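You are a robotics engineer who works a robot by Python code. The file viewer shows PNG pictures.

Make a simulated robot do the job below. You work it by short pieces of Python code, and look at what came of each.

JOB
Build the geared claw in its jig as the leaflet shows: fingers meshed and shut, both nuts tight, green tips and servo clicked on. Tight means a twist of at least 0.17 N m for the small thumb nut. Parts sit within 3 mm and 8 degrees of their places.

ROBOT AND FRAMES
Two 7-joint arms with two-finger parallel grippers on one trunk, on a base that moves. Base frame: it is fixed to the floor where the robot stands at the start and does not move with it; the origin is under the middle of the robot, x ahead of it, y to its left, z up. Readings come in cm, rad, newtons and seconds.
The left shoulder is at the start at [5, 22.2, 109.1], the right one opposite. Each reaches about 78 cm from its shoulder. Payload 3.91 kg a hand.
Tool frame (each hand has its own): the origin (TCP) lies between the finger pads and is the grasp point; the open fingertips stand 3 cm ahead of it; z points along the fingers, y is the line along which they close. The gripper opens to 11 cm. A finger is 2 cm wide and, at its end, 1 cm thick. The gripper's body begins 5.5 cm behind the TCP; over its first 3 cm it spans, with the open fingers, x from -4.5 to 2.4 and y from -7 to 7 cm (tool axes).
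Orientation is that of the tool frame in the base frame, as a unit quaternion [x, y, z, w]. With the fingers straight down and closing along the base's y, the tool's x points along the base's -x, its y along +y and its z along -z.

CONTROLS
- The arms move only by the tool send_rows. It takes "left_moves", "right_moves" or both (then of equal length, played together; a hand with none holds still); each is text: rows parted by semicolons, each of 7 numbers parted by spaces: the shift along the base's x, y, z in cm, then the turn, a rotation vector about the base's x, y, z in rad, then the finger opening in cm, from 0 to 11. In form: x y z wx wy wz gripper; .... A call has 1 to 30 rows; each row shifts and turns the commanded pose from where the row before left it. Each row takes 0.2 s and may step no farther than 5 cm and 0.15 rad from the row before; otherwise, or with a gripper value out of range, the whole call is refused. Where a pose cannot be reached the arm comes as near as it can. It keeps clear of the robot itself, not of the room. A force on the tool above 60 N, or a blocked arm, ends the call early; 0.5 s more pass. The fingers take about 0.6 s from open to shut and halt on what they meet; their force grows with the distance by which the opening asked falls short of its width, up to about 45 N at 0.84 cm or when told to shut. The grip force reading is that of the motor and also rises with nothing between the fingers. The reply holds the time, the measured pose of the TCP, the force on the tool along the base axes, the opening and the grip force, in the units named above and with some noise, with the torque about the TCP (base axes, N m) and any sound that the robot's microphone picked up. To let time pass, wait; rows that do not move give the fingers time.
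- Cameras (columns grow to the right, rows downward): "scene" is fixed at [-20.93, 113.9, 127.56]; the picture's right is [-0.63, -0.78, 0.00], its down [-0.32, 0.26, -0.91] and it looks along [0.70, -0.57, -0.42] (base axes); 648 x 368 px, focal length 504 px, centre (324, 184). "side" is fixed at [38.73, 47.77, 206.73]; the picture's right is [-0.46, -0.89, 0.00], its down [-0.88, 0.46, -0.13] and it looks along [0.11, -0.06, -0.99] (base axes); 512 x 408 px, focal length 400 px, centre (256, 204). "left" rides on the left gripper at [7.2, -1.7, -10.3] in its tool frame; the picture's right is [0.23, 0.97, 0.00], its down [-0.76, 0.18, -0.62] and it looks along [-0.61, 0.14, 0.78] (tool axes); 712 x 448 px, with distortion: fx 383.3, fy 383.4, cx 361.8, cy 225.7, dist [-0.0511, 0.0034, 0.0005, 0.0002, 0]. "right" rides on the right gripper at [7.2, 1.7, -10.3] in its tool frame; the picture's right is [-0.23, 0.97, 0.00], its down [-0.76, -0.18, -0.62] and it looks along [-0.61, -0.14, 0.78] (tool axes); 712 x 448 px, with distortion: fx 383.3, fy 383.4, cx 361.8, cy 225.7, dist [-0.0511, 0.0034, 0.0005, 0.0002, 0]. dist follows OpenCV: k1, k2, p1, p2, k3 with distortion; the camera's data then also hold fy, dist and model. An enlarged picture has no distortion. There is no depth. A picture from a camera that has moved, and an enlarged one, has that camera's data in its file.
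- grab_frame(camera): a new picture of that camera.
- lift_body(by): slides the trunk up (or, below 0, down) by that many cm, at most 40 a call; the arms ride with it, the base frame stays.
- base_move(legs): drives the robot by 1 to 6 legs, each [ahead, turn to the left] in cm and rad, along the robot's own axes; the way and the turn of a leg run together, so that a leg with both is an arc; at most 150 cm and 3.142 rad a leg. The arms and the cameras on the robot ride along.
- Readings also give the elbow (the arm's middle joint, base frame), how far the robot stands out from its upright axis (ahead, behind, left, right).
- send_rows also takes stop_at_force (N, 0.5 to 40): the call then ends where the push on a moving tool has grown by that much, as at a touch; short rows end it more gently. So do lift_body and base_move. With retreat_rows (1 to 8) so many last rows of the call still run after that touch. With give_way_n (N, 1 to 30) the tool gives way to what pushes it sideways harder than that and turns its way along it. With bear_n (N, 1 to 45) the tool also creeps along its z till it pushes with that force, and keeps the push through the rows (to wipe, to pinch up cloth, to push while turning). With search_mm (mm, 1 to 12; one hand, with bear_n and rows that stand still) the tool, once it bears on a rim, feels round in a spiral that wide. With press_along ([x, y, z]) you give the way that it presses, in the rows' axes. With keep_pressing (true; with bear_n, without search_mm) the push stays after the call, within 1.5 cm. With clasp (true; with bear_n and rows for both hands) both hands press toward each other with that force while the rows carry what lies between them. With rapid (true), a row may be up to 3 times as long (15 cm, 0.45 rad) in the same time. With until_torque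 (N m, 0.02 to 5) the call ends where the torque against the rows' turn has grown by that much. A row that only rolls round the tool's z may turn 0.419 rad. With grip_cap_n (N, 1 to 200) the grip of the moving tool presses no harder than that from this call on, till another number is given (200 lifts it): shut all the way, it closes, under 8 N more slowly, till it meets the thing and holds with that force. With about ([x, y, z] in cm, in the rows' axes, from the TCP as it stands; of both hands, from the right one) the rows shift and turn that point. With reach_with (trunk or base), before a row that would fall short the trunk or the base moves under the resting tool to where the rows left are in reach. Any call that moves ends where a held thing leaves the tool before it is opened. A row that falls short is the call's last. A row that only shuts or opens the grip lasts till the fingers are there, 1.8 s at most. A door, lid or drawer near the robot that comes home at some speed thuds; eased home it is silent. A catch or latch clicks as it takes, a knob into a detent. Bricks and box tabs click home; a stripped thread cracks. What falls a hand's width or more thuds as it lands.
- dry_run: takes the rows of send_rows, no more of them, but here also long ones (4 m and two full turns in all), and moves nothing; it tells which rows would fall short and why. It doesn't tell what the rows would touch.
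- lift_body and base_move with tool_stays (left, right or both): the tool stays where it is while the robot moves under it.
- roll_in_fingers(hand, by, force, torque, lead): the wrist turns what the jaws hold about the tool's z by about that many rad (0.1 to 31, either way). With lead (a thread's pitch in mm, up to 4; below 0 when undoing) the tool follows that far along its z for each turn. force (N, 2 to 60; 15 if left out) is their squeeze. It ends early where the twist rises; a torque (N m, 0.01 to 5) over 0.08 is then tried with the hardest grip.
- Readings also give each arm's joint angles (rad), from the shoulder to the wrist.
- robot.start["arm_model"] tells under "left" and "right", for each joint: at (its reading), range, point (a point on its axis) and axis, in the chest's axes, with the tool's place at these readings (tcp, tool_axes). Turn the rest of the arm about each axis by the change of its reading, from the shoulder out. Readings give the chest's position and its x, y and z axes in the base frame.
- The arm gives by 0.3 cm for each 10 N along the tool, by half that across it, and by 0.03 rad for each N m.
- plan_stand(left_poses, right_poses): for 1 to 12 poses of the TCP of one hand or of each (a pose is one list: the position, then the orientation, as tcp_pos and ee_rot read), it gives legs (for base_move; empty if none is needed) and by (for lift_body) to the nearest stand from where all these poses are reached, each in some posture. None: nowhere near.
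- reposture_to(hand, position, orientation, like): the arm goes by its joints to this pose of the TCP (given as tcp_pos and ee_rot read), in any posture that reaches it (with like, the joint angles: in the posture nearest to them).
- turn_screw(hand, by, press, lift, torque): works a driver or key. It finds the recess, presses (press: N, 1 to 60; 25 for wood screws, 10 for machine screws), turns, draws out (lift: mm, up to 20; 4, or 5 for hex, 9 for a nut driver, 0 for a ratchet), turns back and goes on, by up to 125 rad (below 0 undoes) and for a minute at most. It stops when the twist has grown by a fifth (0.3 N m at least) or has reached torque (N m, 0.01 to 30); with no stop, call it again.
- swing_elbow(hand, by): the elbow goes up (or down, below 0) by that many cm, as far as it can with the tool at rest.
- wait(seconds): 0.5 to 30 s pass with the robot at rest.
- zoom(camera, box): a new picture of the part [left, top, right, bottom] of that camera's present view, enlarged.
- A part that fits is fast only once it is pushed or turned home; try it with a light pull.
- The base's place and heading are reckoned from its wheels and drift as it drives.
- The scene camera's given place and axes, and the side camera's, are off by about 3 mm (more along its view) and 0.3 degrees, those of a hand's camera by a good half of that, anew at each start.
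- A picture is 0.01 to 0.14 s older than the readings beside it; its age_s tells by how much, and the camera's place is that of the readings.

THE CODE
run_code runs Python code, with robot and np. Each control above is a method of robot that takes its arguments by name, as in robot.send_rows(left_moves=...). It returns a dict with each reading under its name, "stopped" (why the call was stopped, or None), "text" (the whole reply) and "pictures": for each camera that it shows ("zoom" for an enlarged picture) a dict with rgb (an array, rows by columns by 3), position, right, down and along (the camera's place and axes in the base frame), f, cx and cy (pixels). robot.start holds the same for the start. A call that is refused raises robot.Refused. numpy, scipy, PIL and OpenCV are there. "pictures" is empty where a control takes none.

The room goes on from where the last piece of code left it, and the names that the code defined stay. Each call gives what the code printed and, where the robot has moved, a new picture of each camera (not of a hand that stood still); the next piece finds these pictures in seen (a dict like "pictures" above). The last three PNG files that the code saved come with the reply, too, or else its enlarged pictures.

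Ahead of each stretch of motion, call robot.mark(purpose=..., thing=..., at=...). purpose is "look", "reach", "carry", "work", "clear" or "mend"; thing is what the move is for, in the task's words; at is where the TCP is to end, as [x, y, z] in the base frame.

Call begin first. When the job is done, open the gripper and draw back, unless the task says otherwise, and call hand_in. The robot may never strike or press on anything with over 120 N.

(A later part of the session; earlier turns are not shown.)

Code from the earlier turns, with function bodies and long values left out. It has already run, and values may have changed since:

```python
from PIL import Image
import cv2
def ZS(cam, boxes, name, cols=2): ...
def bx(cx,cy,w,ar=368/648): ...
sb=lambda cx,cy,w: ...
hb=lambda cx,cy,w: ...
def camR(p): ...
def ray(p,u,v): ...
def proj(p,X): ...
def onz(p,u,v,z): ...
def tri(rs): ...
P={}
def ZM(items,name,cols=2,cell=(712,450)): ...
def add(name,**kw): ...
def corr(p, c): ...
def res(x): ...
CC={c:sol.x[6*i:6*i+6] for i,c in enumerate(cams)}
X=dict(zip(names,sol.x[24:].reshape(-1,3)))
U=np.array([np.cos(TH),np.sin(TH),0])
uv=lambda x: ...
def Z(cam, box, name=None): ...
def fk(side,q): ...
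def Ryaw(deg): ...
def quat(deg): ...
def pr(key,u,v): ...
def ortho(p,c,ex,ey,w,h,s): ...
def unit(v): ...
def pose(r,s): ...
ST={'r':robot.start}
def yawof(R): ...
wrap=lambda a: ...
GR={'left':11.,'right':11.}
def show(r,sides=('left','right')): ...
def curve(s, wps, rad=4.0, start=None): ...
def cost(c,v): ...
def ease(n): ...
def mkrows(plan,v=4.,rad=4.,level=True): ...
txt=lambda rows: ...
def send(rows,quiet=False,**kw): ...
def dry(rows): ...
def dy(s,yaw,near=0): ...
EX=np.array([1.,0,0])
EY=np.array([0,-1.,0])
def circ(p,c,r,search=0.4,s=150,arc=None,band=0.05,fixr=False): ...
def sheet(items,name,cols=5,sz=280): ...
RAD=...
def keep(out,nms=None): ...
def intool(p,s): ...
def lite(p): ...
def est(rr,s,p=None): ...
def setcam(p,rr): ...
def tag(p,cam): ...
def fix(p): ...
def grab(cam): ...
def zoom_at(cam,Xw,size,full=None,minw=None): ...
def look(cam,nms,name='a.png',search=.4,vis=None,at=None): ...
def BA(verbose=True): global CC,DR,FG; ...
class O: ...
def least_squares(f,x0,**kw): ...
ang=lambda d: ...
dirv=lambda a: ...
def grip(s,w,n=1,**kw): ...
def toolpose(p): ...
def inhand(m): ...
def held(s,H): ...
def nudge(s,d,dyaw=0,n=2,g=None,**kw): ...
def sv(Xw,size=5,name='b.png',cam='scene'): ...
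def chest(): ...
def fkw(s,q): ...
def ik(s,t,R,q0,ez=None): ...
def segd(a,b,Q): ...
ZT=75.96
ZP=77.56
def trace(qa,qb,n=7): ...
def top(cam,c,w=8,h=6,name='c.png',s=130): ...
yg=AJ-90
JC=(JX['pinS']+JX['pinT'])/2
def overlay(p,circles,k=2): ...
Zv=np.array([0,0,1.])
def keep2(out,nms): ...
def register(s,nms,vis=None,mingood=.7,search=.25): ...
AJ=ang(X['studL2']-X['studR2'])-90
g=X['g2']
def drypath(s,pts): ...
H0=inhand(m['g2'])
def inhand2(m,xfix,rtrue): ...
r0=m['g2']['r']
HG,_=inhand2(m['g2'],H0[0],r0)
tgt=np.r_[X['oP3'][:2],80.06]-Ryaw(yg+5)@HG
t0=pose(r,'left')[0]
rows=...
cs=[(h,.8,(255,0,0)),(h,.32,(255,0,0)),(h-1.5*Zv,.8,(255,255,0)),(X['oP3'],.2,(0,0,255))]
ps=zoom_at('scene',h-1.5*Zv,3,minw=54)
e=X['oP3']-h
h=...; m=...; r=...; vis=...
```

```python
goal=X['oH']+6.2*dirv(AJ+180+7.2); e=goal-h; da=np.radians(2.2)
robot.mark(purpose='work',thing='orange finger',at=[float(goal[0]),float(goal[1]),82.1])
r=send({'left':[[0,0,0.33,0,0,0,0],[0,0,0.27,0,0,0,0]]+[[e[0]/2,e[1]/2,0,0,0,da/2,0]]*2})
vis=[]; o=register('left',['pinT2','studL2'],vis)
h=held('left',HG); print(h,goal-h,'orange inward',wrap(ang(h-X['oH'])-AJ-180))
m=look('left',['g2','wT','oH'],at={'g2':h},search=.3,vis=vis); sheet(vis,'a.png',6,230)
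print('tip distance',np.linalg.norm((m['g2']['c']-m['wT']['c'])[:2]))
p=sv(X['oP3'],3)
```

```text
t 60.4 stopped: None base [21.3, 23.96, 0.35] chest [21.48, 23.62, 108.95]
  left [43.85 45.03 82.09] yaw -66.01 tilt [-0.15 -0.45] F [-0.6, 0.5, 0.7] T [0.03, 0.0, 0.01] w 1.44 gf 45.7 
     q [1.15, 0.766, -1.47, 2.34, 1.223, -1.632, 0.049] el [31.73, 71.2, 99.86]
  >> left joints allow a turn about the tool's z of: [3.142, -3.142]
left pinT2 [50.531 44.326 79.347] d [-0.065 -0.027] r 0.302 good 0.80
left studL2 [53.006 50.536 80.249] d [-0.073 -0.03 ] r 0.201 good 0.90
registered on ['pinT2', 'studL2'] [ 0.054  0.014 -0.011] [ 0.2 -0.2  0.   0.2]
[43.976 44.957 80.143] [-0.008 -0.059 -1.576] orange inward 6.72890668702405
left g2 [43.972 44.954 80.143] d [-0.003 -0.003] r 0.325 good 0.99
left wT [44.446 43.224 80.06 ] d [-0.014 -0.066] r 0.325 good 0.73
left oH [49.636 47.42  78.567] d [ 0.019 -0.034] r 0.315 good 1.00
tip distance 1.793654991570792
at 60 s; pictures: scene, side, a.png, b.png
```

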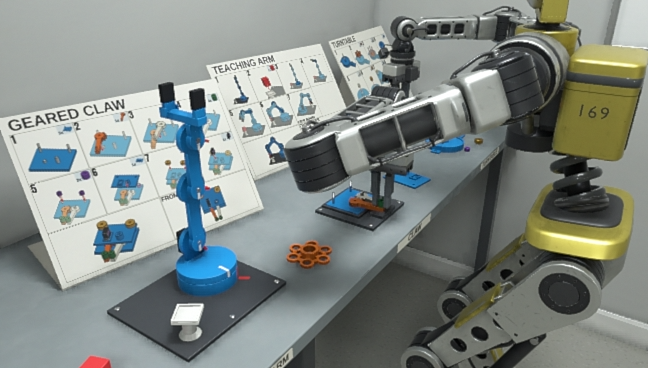

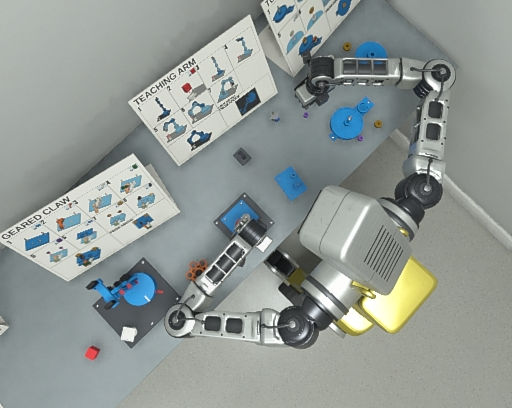

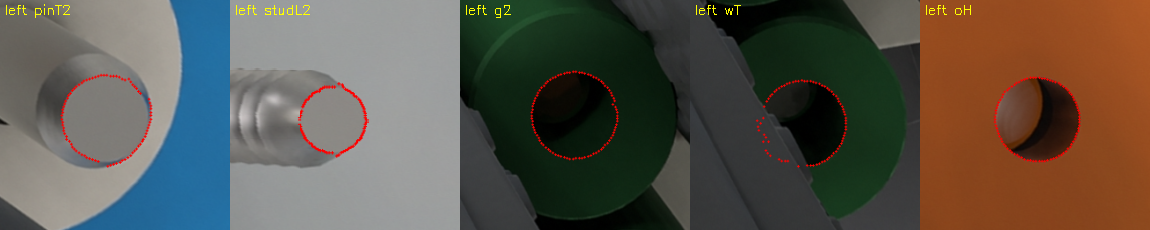

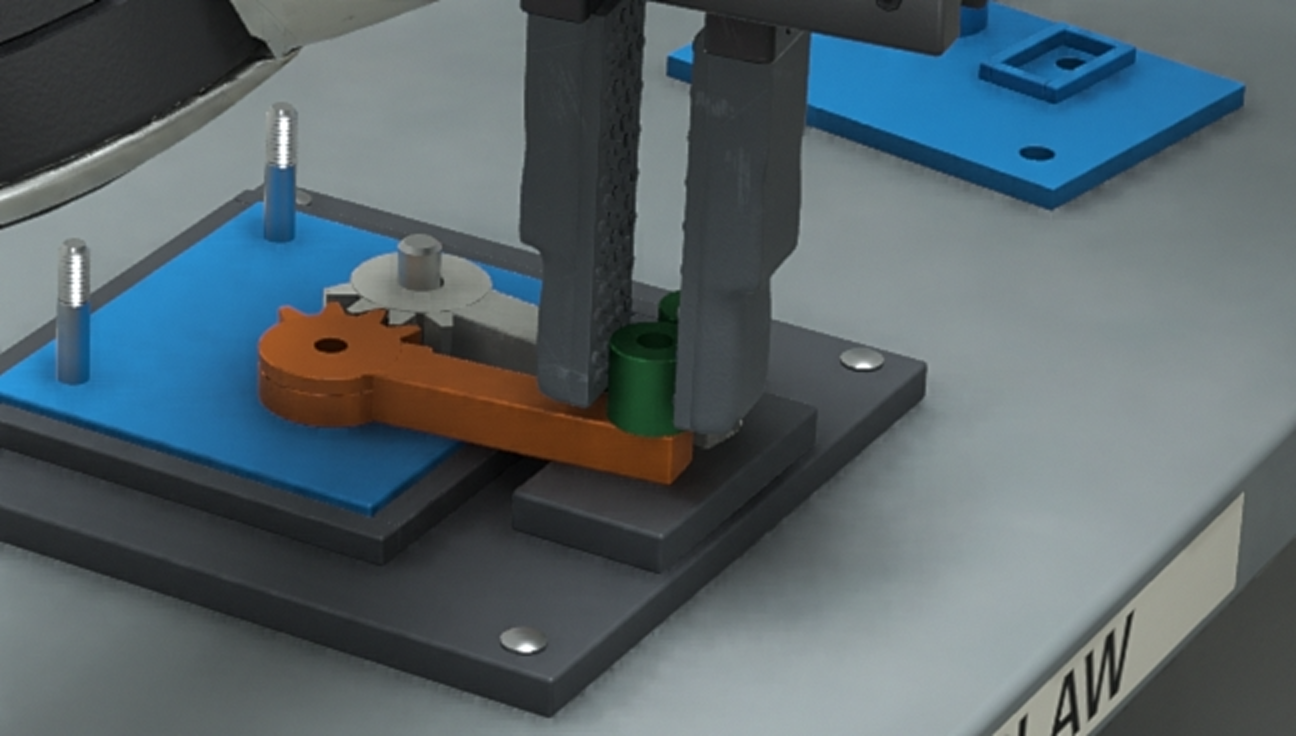

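```python
robot.mark(purpose='clear',thing='green tip',at=[48,66,106])
r=send({'left':[[0.0,-0.02,-0.07,0,0,0,0],[0,0,0,0,0,0,2.8]]},quiet=True)
t0=pose(r,'left')[0]; g=X['sp2']; YS=-174
rows=mkrows({'left':[(t0[0],t0[1],90,0,2.8),(48,66,106,0,2.8)],'right':[(g[0],g[1],86,dy('right',YS),3.2),(g[0],g[1],ZT+3.4,dy('right',YS),3.2)]},v=4,rad=4); dry(rows)
robot.mark(purpose='reach',thing='purple spacer',at=[float(g[0]),float(g[1]),ZT+3.4])
r=send(rows)
RAD.update(sp1=.34,sp2=.34,oT=.324); X['oT']=np.r_[43.97,44.95,80.06]; X['wT']=np.r_[44.45,43.23,80.06]
vis=[]; m=look('right',['sp2'],vis=vis); H0=inhand(m['sp2']); print(H0)
ms=look('side',['oT','wT','pinT2','studL2','studR2'],search=.25,vis=vis); sheet(vis,'a.png',6,230)
p=top('side',np.r_[(JC-1.0*U)[:2],80.06],11,14,'b.png',65)
```

```text
11 rows: every row is in reach
t 63.7 stopped: None base [21.3, 23.96, 0.35] chest [21.48, 23.61, 108.96]
  left [ 47.76  66.19 105.98] yaw -66.01 tilt [-0.06 -0.1 ] F [0.1, 0.5, -0.2] T [-0.02, -0.01, 0.01] w 2.84 gf 0.0 
     q [1.894, 1.124, -1.428, 1.834, 1.834, -1.948, -0.726] el [23.01, 75.33, 114.05]
  right [72.48 10.46 79.29] yaw -174.16 tilt [-0.11 -0.12] F [-0.8, 0.6, -0.2] T [-0.01, -0.02, -0.02] w 2.99 gf 0.1 
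     q [1.391, 1.035, -1.688, 1.745, -1.71, 1.323, 0.976] el [57.51, -13.01, 105.86]
  >> left joints allow a turn about the tool's z of: [2.269, -3.665]
  >> right joints allow a turn about the tool's z of: [1.92, -3.84]
right sp2 [72.571 10.485 77.027] d [0.015 0.075] r 0.344 good 1.00
[0.085 0.004 2.297]
side oT [43.985 44.906 80.06 ] d [ 0.015 -0.044] r 0.312 good 0.84
side wT [44.458 43.208 80.06 ] d [ 0.008 -0.022] r 0.325 good 0.72
side pinT2 [50.581 44.367 79.347] d [-0.015  0.014] r 0.317 good 0.84
side studL2 [53.064 50.577 80.249] d [-0.015  0.011] r 0.217 good 0.91
side studR2 [55.187 43.692 80.244] d [-0.018  0.017] r 0.213 good 0.82
at 64 s; pictures: scene, right, left, side, a.png, b.png
```

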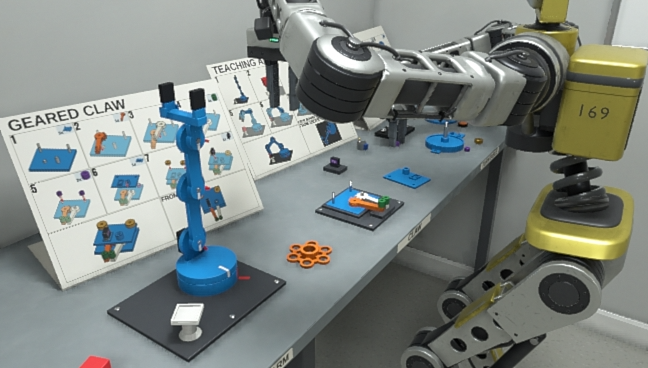

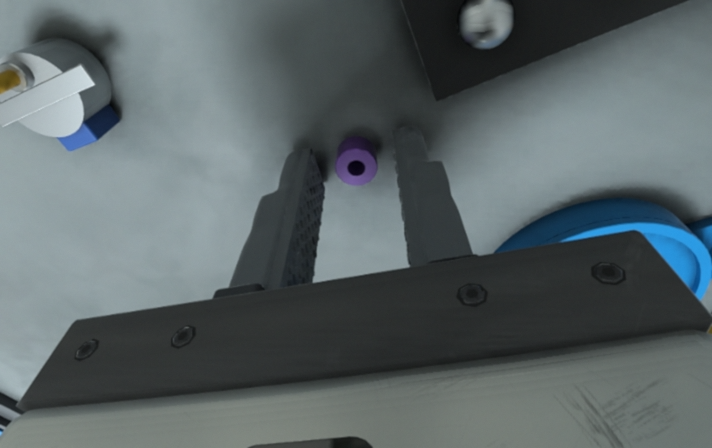

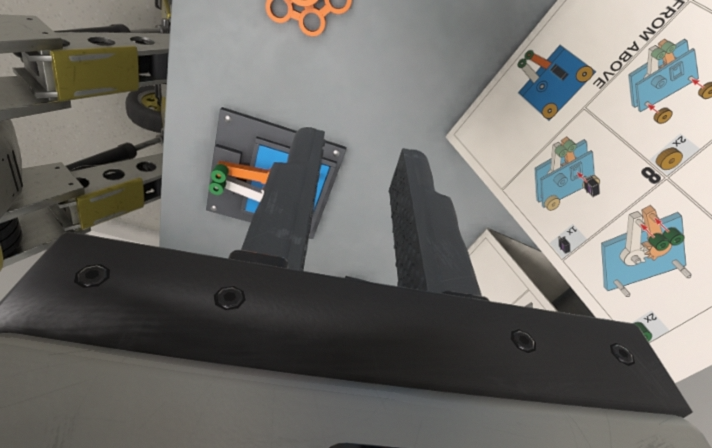

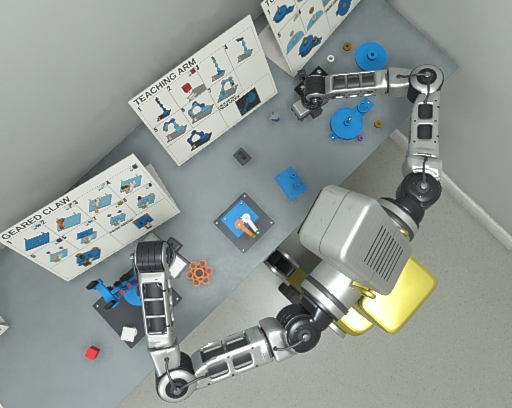

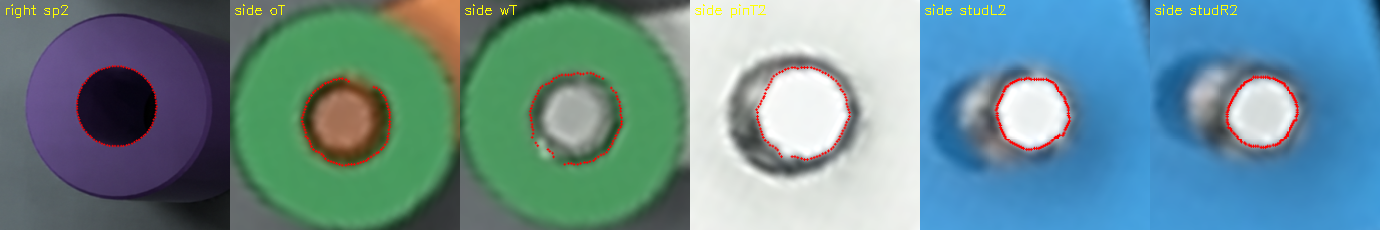

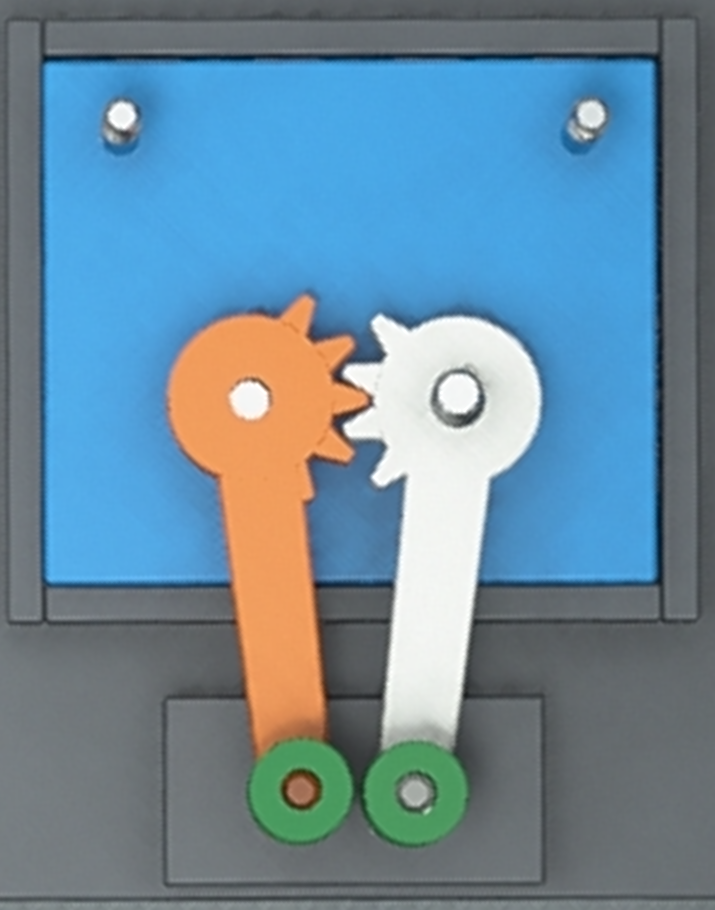

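```python
keep(m); r0=m['sp2']['r']
r=grip('right',0)
vis=[]; m=look('right',['sp2'],vis=vis); HS,_=inhand2(m['sp2'],H0[0],r0)
def carry(s,tgt,hover,dyaw,thing,zc=89,via=()):
    t0=pose(ST['r'],s)[0]
    rows=mkrows({s:[(t0[0],t0[1],zc,dyaw*.08,0),*via,(tgt[0],tgt[1],zc+.5,dyaw*.93,0),(tgt[0],tgt[1],tgt[2]+hover,dyaw,0)]},v=4,rad=3.5); dry(rows)
    robot.mark(purpose='carry',thing=thing,at=[float(x) for x in tgt]); return send(rows)
def check(s,H,part,goal,marks,rad,ht,vis=None):
    vis=[] if vis is None else vis
    register(s,marks,vis); h=held(s,H); e=X[goal]-h; print('held',h,'err',e)
    look(s,[part],at={part:h},search=.25,vis=vis); sheet(vis,'a.png',6,230)
    cs=[(h,rad,(255,0,0)),(h,RAD[part],(255,0,0)),(h-ht*Zv,rad,(255,255,0)),(X[goal],.2,(0,0,255))]
    ps=zoom_at('scene',h-ht*Zv,3,minw=54); Image.fromarray(overlay(ps,cs)).save('b.png'); return h,e
tgt=np.r_[X['studL2'][:2],ZP+1.1]-Ryaw(YS)@HS
r=carry('right',tgt,3.7,0,'purple spacer')
h,e=check('right',HS,'sp2','studL2',['oH','pinT2','studL2','studR2'],.8,1.1,vis)
```

```text
t 64.2 stopped: None base [21.3, 23.96, 0.35] chest [21.49, 23.62, 108.96]
  right [72.49 10.47 79.28] yaw -174.16 tilt [-0.11 -0.12] F [0.1, 0.4, -0.1] T [0.0, 0.03, 0.02] w 1.44 gf 45.2 
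     q [1.391, 1.035, -1.688, 1.745, -1.71, 1.323, 0.976] el [57.51, -13.01, 105.86]
  >> right joints allow a turn about the tool's z of: [1.92, -3.84]
right sp2 [72.561 10.503 77.027] d [0.004 0.093] r 0.345 good 0.98
flat [ 0.068 -0.008  2.289] by x [ 0.085 -0.004  2.26 ] by size [ 0.086 -0.003  2.257]
17 rows: every row is in reach
t 68.1 stopped: None base [21.3, 23.96, 0.35] chest [21.54, 23.6, 108.92]
  right [52.93 50.46 84.7 ] yaw -174.16 tilt [-0.11 -0.01] F [0.5, 0.0, 0.2] T [0.0, 0.0, 0.0] w 1.44 gf 45.2 
     q [1.473, -0.225, -1.635, 1.218, -1.642, 1.499, 1.693] el [57.59, 22.13, 106.13]
  >> right joints allow a turn about the tool's z of: [1.222, -4.538]
right oH [49.726 47.442 78.567] d [ 0.109 -0.011] r 0.315 good 0.81
right pinT2 [50.606 44.374 79.347] d [0.01  0.021] r 0.315 good 0.66
right studL2 [53.113 50.341 80.249] d [ 0.034 -0.224] r 0.201 good 0.44
right studR2 [55.231 43.699 80.244] d [0.026 0.025] r 0.202 good 1.00
registered on ['oH', 'studR2'] [-0.022  0.069 -0.098] [-0.3  1.7  0.2 -1.2]
held [53.127 50.574 82.618] err [-0.048 -0.009 -2.369]
right sp2 [53.13  50.574 82.618] d [ 0.004 -0.001] r 0.346 good 0.81
at 68 s; pictures: scene, right, side, a.png, b.png
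```

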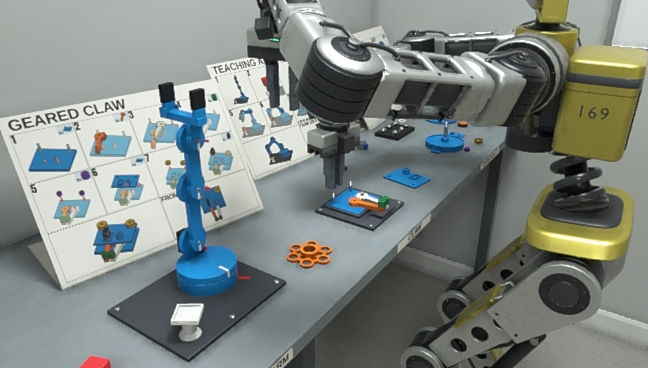

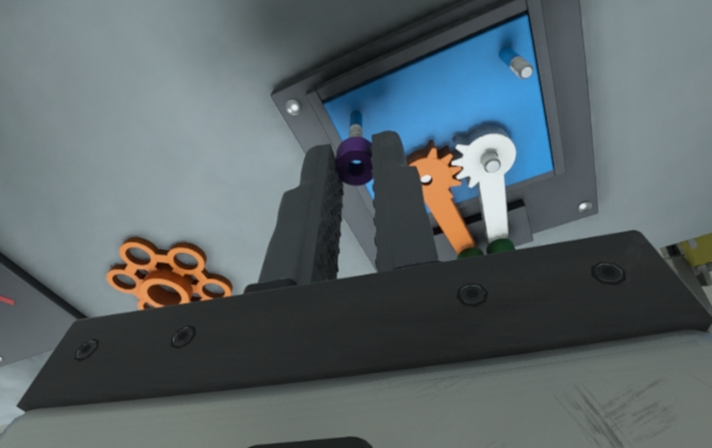

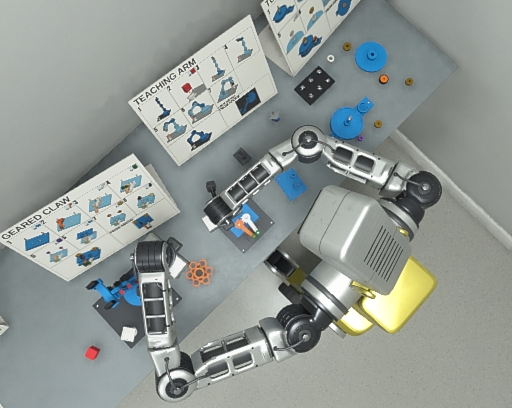

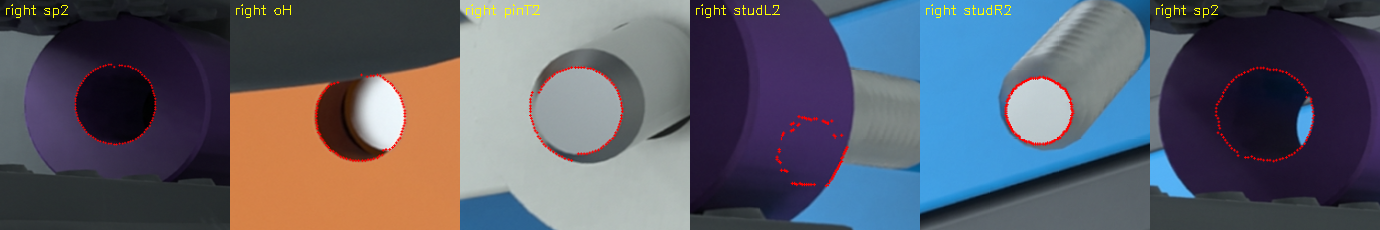

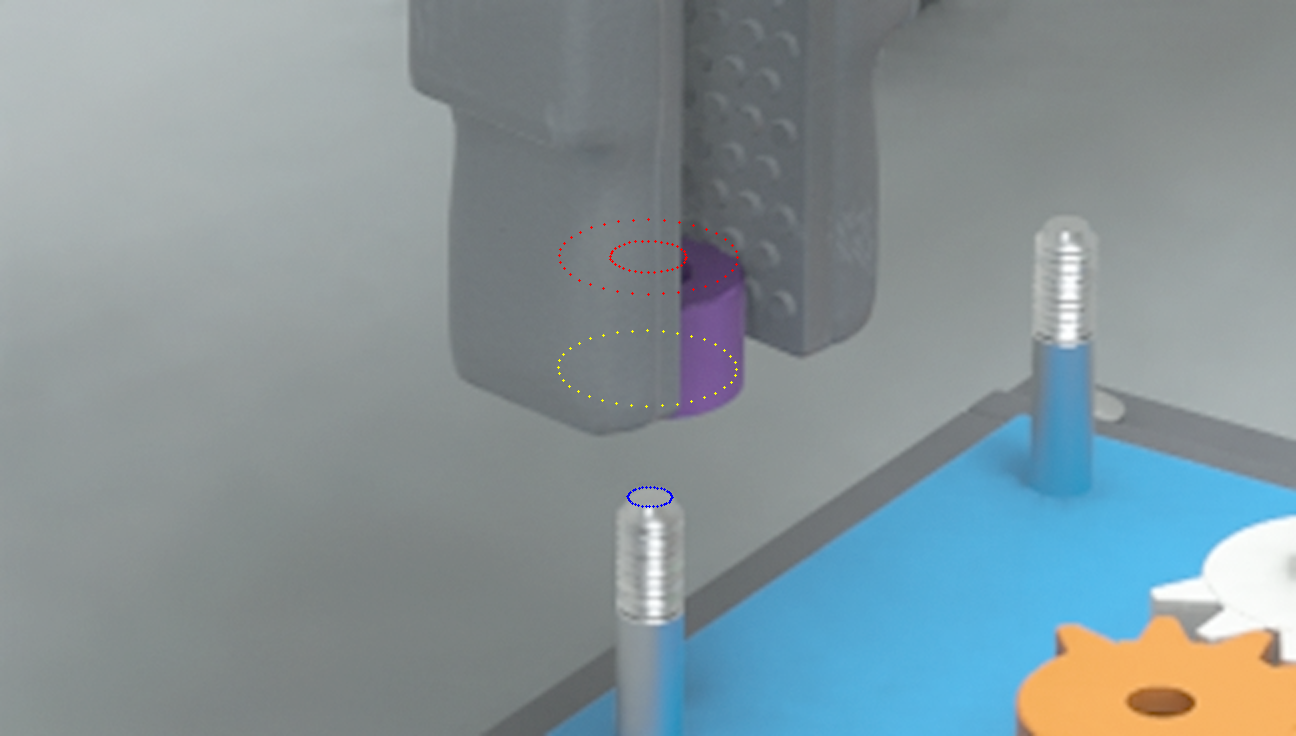

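```python
r=send({'right':[[0,0,-0.4,0,0,0,0]]*2+[[0,0,-0.25,0,0,0,0]]*4+[[0,0,-0.4,0,0,0,0]]*4+[[0,0,-0.2,0,0,0,0]]*3},stop_at_force=5)
h=held('right',HS); print(h)
p=sv(X['studL2']-1.5*Zv,3)
```

```text
t 71.5 stopped: stopped in row 13 (right hand): the force on the tool changed by as much as was asked; the commanded pose now lies on the row's line, as far along as the tool got base [21.3, 23.96, 0.35] chest [21.53, 23.6, 108.91]
  right [52.96 50.6  80.89] yaw -174.16 tilt [-0.11 -0.12] F [-0.6, -0.1, 0.1] T [0.01, 0.0, 0.0] w 1.44 gf 45.4 
     q [1.407, -0.236, -1.691, 1.182, -1.684, 1.436, 1.677] el [56.95, 21.91, 104.1]
  >> right joints allow a turn about the tool's z of: [1.396, -4.538]
  >> stopped in row 13 (right hand): the force on the tool changed by as much as was asked; the commanded pose now lies on the row's line, as far along as the tool got
[53.122 50.591 78.676]
at 72 s; pictures: scene, right, side, b.png
```

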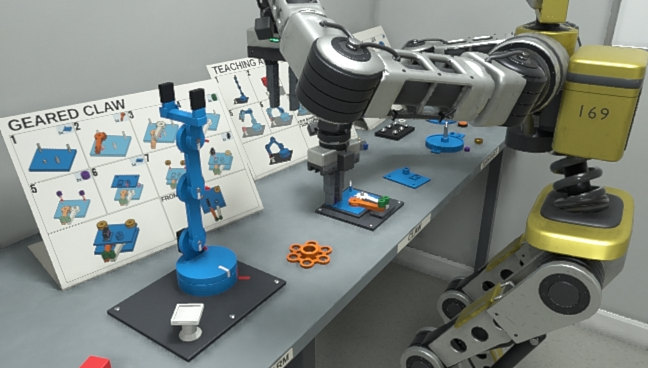

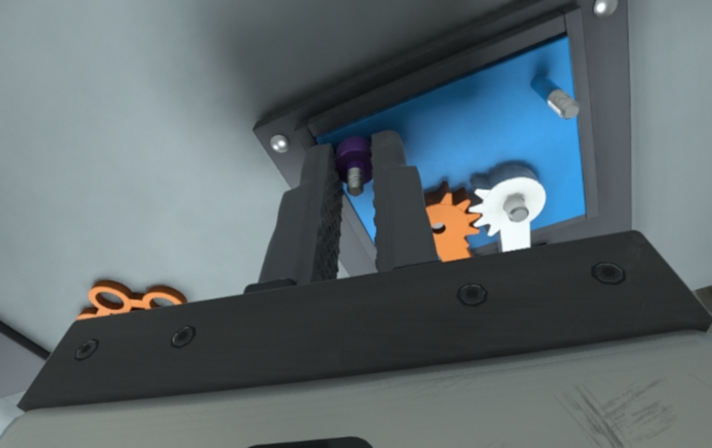

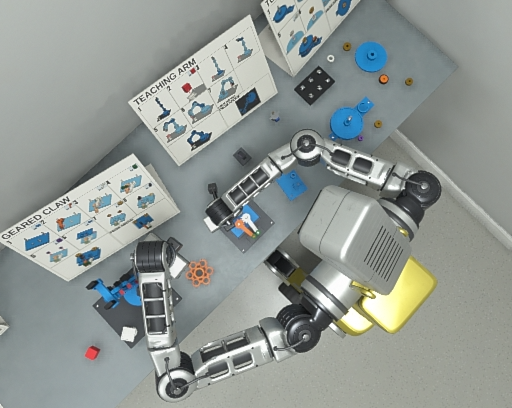

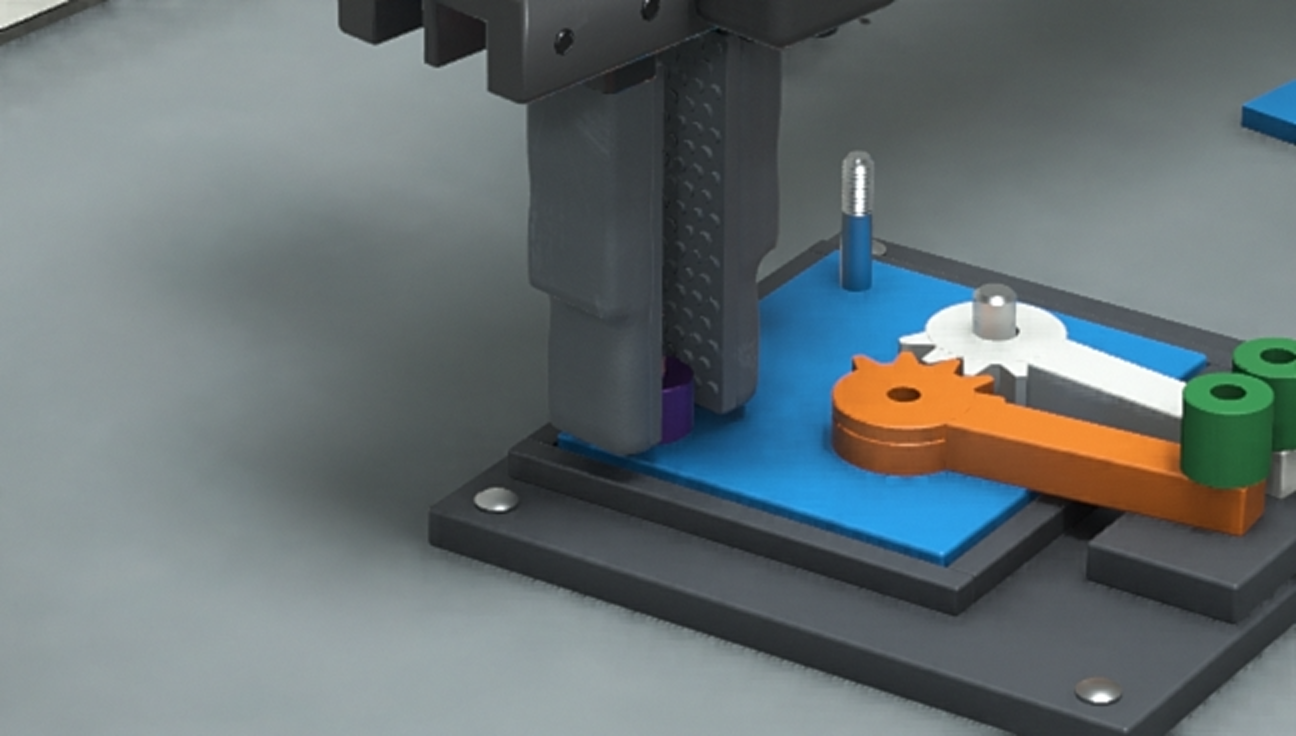

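```python
def prf(key,u,v): p=P[key]; return ray(fix(p),u-p['off'][0],v-p['off'][1])
sp,e=tri([prf('tt_sc',270,101),prf('tt_si',928,235),prf('tt_r',475,708)]); print('spindle top',sp,e,X['sp1'],np.linalg.norm((sp-X['sp1'])[:2]),ang(sp-X['sp1']))
g=X['sp1']; YS1=ang(sp-g)-180
p=zoom_at('side',g,10); im=ortho(fix(p),np.r_[g[:2],77.5],EX,EY,14,14,55)
for sg in(-1,1):
    pts=[Ryaw(YS1)@[x,sg*y,0] for x,y in[(-1.1,1.5),(1.1,1.5),(1.1,3),(-1.1,3)]]
    cv2.polylines(im,[np.int32([[385+55*q[0],385-55*q[1]] for q in pts])],True,(255,0,0),1)
Image.fromarray(im).save('a.png')
t0=pose(r,'right')[0]; d=dy('right',YS1); GR['right']=2.8
rows=mkrows({'right':[(t0[0],t0[1],88,0,2.8),(60,16,89.5,d/2,3),(g[0],g[1],88,d,3),(g[0],g[1],ZT+3.4,d,3)]},v=4,rad=3.5); dry(rows)
```

```text
spindle top [63.536 -0.167 83.13 ] [0.093, 0.16, 0.137] [56.897 -2.097 77.036] 6.913621313097761 16.212796037006946
19 rows: every row is in reach
at 72 s; pictures: scene, side, a.png
```

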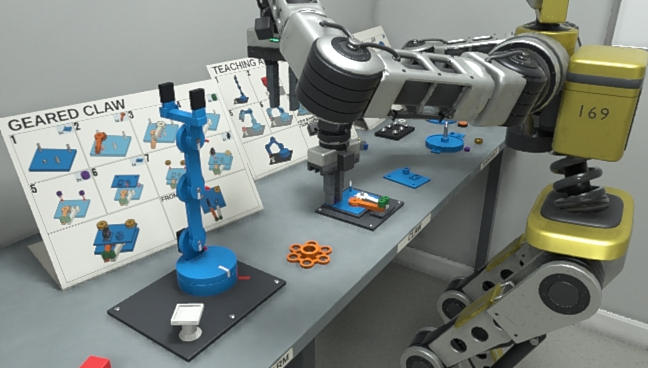

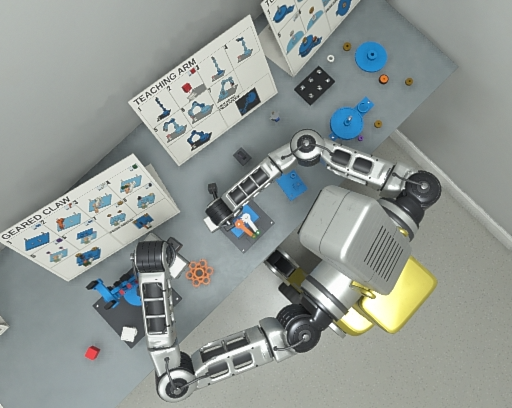

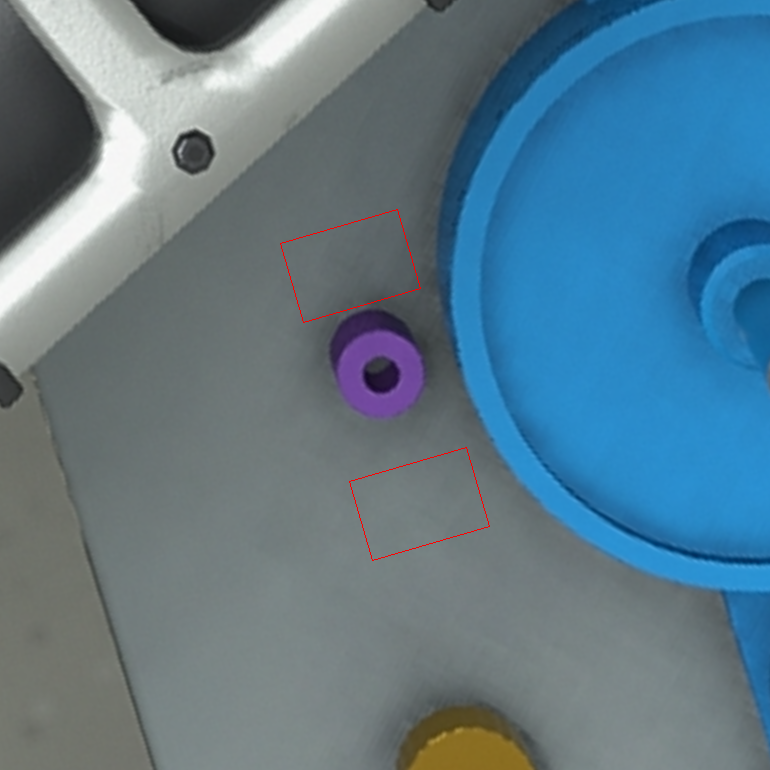

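```python
robot.mark(purpose='clear',thing='purple spacer',at=[float(t0[0]),float(t0[1]),88])
r=grip('right',2.8,quiet=True)
gg=g-0.08*dirv(YS1+180)
rows=mkrows({'right':[(t0[0],t0[1],88,0,2.8),(59,16,89.5,d/2,3),(gg[0],gg[1],88.5,d,3),(gg[0],gg[1],82.5,d,3)]},v=4,rad=3)
rows['right']+=[[0,0,-(82.5-ZT-3.4)*k,0,0,0,3] for k in(.35,.3,.23,.12)]
robot.mark(purpose='reach',thing='purple spacer',at=[float(g[0]),float(g[1]),ZT+3.4])
r=send(rows)
vis=[]; m=look('right',['sp1'],vis=vis); H0=inhand(m['sp1']); print(H0)
ms=look('side',['oT','wT','pinT2','studL2','studR2'],search=.25,vis=vis); sheet(vis,'a.png',6,230)
```

```text
t 77.0 stopped: None base [21.3, 23.96, 0.35] chest [21.44, 23.57, 108.63]
  right [57.01 -2.09 79.17] yaw -163.45 tilt [-0.32 -0.16] F [-0.6, 0.2, 0.6] T [0.02, 0.0, -0.02] w 2.88 gf 0.2 
     q [1.288, 1.703, -1.751, 2.349, -1.874, 1.227, 0.749] el [41.88, -24.14, 108.81]
  >> right joints allow a turn about the tool's z of: [2.269, -3.665]
right sp1 [56.918 -1.982 77.036] d [0.021 0.115] r 0.342 good 1.00
[-0.011 -0.129  2.276]
side oT [43.999 44.907 80.06 ] d [ 0.029 -0.043] r 0.312 good 0.84
side wT [44.471 43.21  80.06 ] d [ 0.021 -0.02 ] r 0.324 good 0.73
side pinT2 [50.62  44.326 79.347] d [ 0.025 -0.027] r 0.318 good 0.83
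side studL2 [53.14  50.523 80.249] d [ 0.061 -0.043] r 0.213 good 0.91
side studR2 [55.218 43.619 80.244] d [ 0.013 -0.056] r 0.207 good 0.92
at 77 s; pictures: scene, right, side, a.png
```

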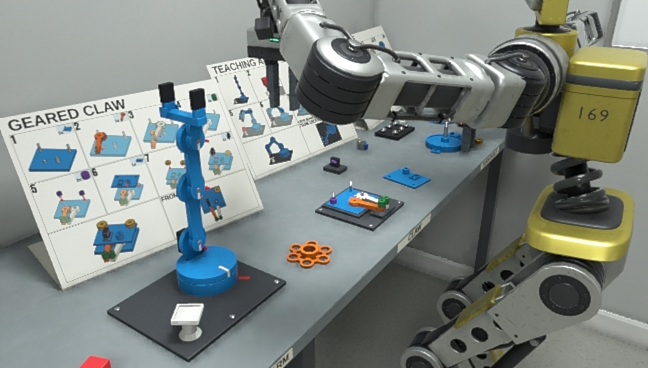

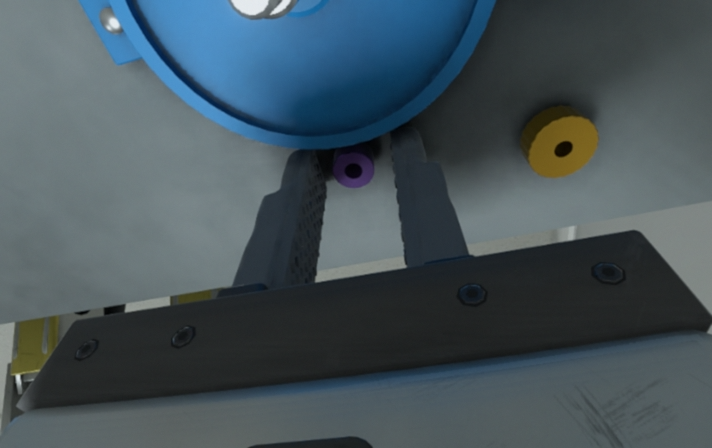

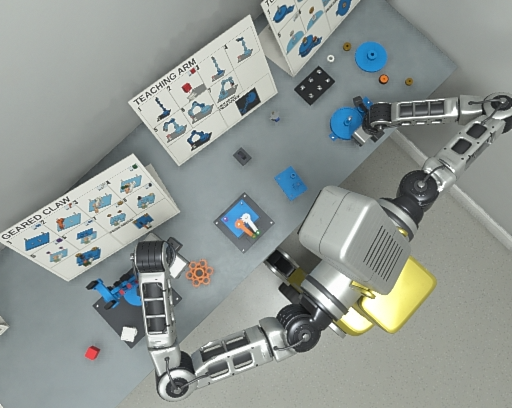

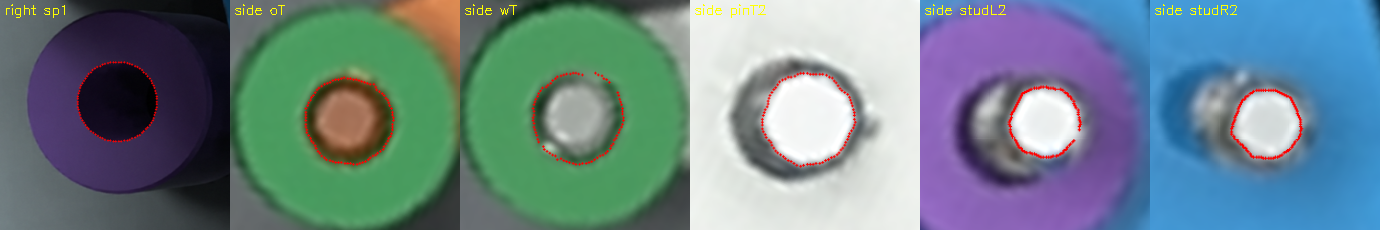

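```python
SO=np.array([0.015,-0.014,0])
for a,b in(('sL','studL2'),('sR','studR2'),('pT','pinT2')): X[a]=ms[b]['c']+SO; RAD[a]=RAD[b]
def live(vis=None,nms=('sL','sR','pT')):
    o=look('side',list(nms),search=.2,vis=[] if vis is None else vis)
    for k,v in o.items():
        if v['good']>.7: X[k]=v['c']+SO
RAD.update(n1=.325,n2=.325)
mn=look('right',['n1'],vis=[]); keep(m); keep(mn); r0=m['sp1']['r']
r=grip('right',0)
vis=[]; m=look('right',['sp1'],vis=vis); HS,_=inhand2(m['sp1'],H0[0],r0)
tgt=np.r_[X['sR'][:2],ZP+1.1]-Ryaw(YS1)@HS
r=carry('right',tgt,3.6,0,'purple spacer',via=[(59,16,89.5,0,0)])
h,e=check('right',HS,'sp1','sR',['sL'],.8,1.1,vis)
```

```text
right n1 [58.528 -9.509 77.347] d [0.027 0.15 ] r 0.331 good 1.00
t 77.6 stopped: None base [21.3, 23.96, 0.35] chest [21.43, 23.57, 108.63]
  right [57.01 -2.1  79.17] yaw -163.45 tilt [-0.32 -0.16] F [0.1, -0.9, -0.7] T [-0.02, 0.02, 0.01] w 1.47 gf 45.1 
     q [1.288, 1.705, -1.751, 2.349, -1.876, 1.227, 0.749] el [41.88, -24.14, 108.81]
  >> right joints allow a turn about the tool's z of: [2.269, -3.665]
right sp1 [56.952 -2.153 77.036] d [ 0.055 -0.056] r 0.343 good 0.96
flat [-0.025  0.007  2.281] by x [-0.011  0.011  2.257] by size [-0.001  0.013  2.24 ]
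17 rows: every row is in reach
t 81.4 stopped: None base [21.3, 23.96, 0.35] chest [21.45, 23.5, 108.96]
  right [55.3  43.58 84.53] yaw -163.32 tilt [-0.03  0.23] F [0.4, 0.3, -0.7] T [-0.01, 0.01, 0.0] w 1.47 gf 45.0 
     q [1.471, 0.035, -1.637, 1.534, -1.669, 1.494, 1.56] el [61.57, 15.34, 106.1]
  >> right joints allow a turn about the tool's z of: [1.396, -4.538]
right sL [53.135 50.562 80.249] d [-0.02   0.053] r 0.203 good 1.00
registered on ['sL'] [ 0.038 -0.014  0.014] [ 0.1 -0.1]
held [55.252 43.492 82.28 ] err [-0.019  0.113 -2.036]
right sp1 [55.257 43.494 82.28 ] d [0.005 0.002] r 0.343 good 0.93
at 81 s; pictures: scene, right, side, a.png, b.png
```

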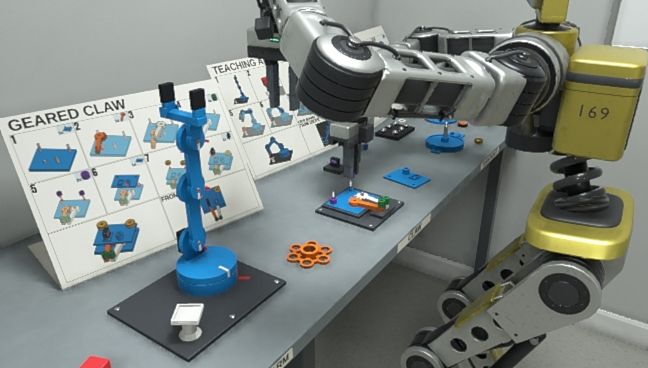

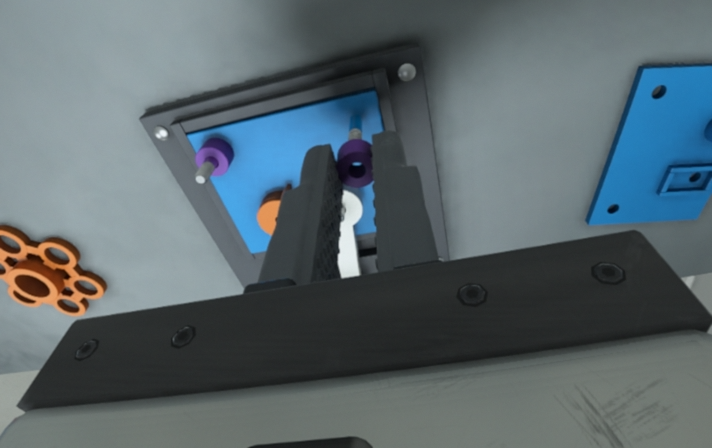

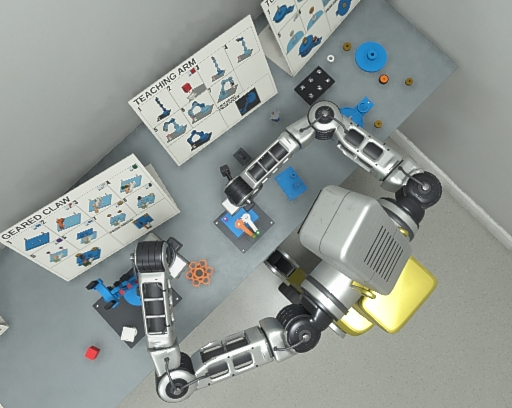

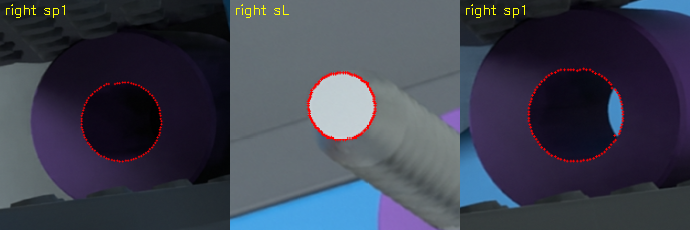

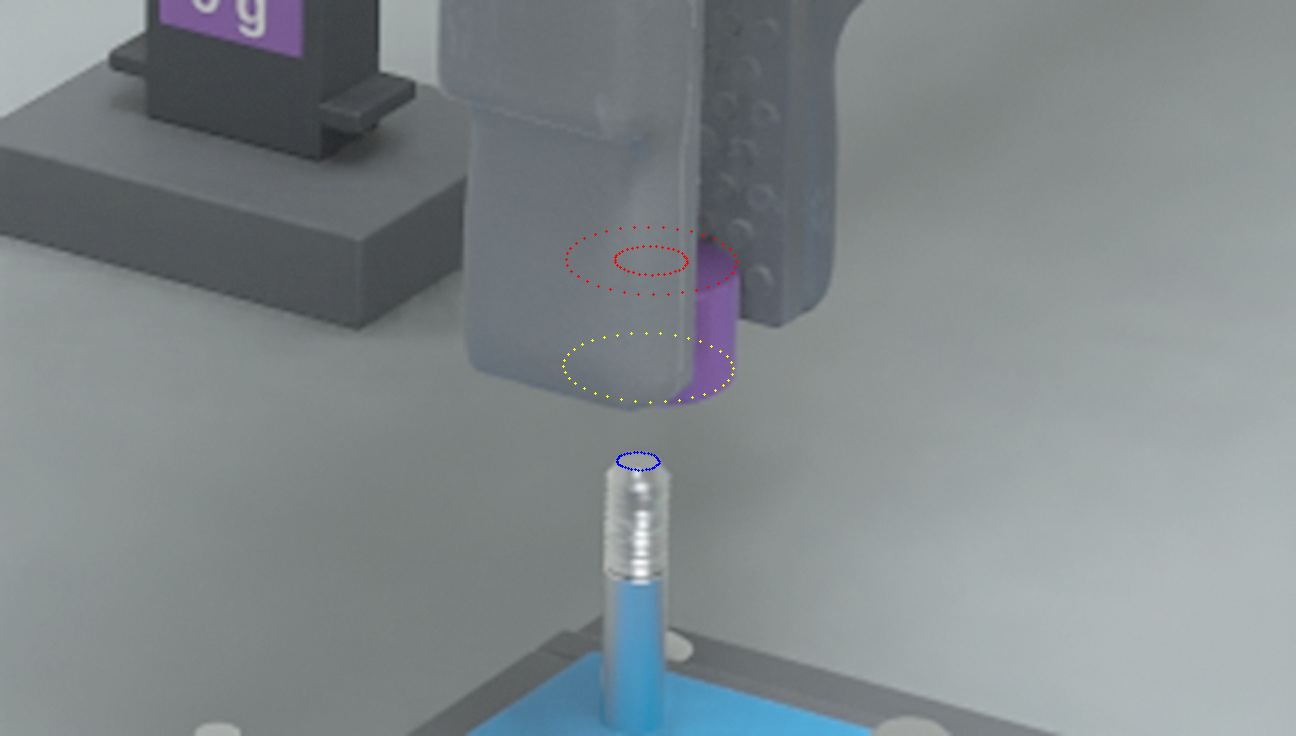

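```python
mc=look('right',['cvHL','cvHR','cvSH'],vis=[]); keep(mc,[k for k in mc if mc[k]['good']>.8])
r=send({'right':[[0,.05,-0.3,0,0,0,0]]*2+[[0,0,-0.25,0,0,0,0]]*4+[[0,0,-0.4,0,0,0,0]]*4+[[0,0,-0.2,0,0,0,0]]*3},stop_at_force=5)
h=held('right',HS); print(h)
p=sv(X['sR']-1.5*Zv,3)
for k in('cvHL','cvHR','cvSH','cvBoss'): print(k,X[k])
print(ang(X['cvHL']-X['cvHR'])-90)
```

```text
right cvHL [50.264 27.662 76.411] d [-0.004 -0.025] r 0.359 good 0.99
right cvHR [57.407 28.641 76.407] d [-0.003 -0.027] r 0.361 good 1.00
right cvSH [52.82  23.758 76.405] d [ 0.005 -0.03 ] r 0.339 good 0.98
t 84.8 stopped: stopped in row 13 (right hand): the force on the tool changed by as much as was asked; the commanded pose now lies on the row's line, as far along as the tool got base [21.3, 23.96, 0.35] chest [21.45, 23.5, 108.96]
  right [55.2  43.59 81.05] yaw -163.32 tilt [-0.03  0.23] F [0.7, 0.3, 0.9] T [0.01, 0.01, -0.02] w 1.47 gf 44.8 
     q [1.412, 0.024, -1.688, 1.501, -1.723, 1.436, 1.552] el [60.93, 15.45, 104.17]
  >> right joints allow a turn about the tool's z of: [1.396, -4.538]
  >> stopped in row 13 (right hand): the force on the tool changed by as much as was asked; the commanded pose now lies on the row's line, as far along as the tool got
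[55.177 43.573 78.781]
cvHL [50.267 27.687 76.411]
cvHR [57.41  28.668 76.407]
cvSH [52.815 23.788 76.405]
cvBoss [55.999 24.232 77.837]
-262.1752044533654
at 85 s; pictures: scene, right, side, b.png
```

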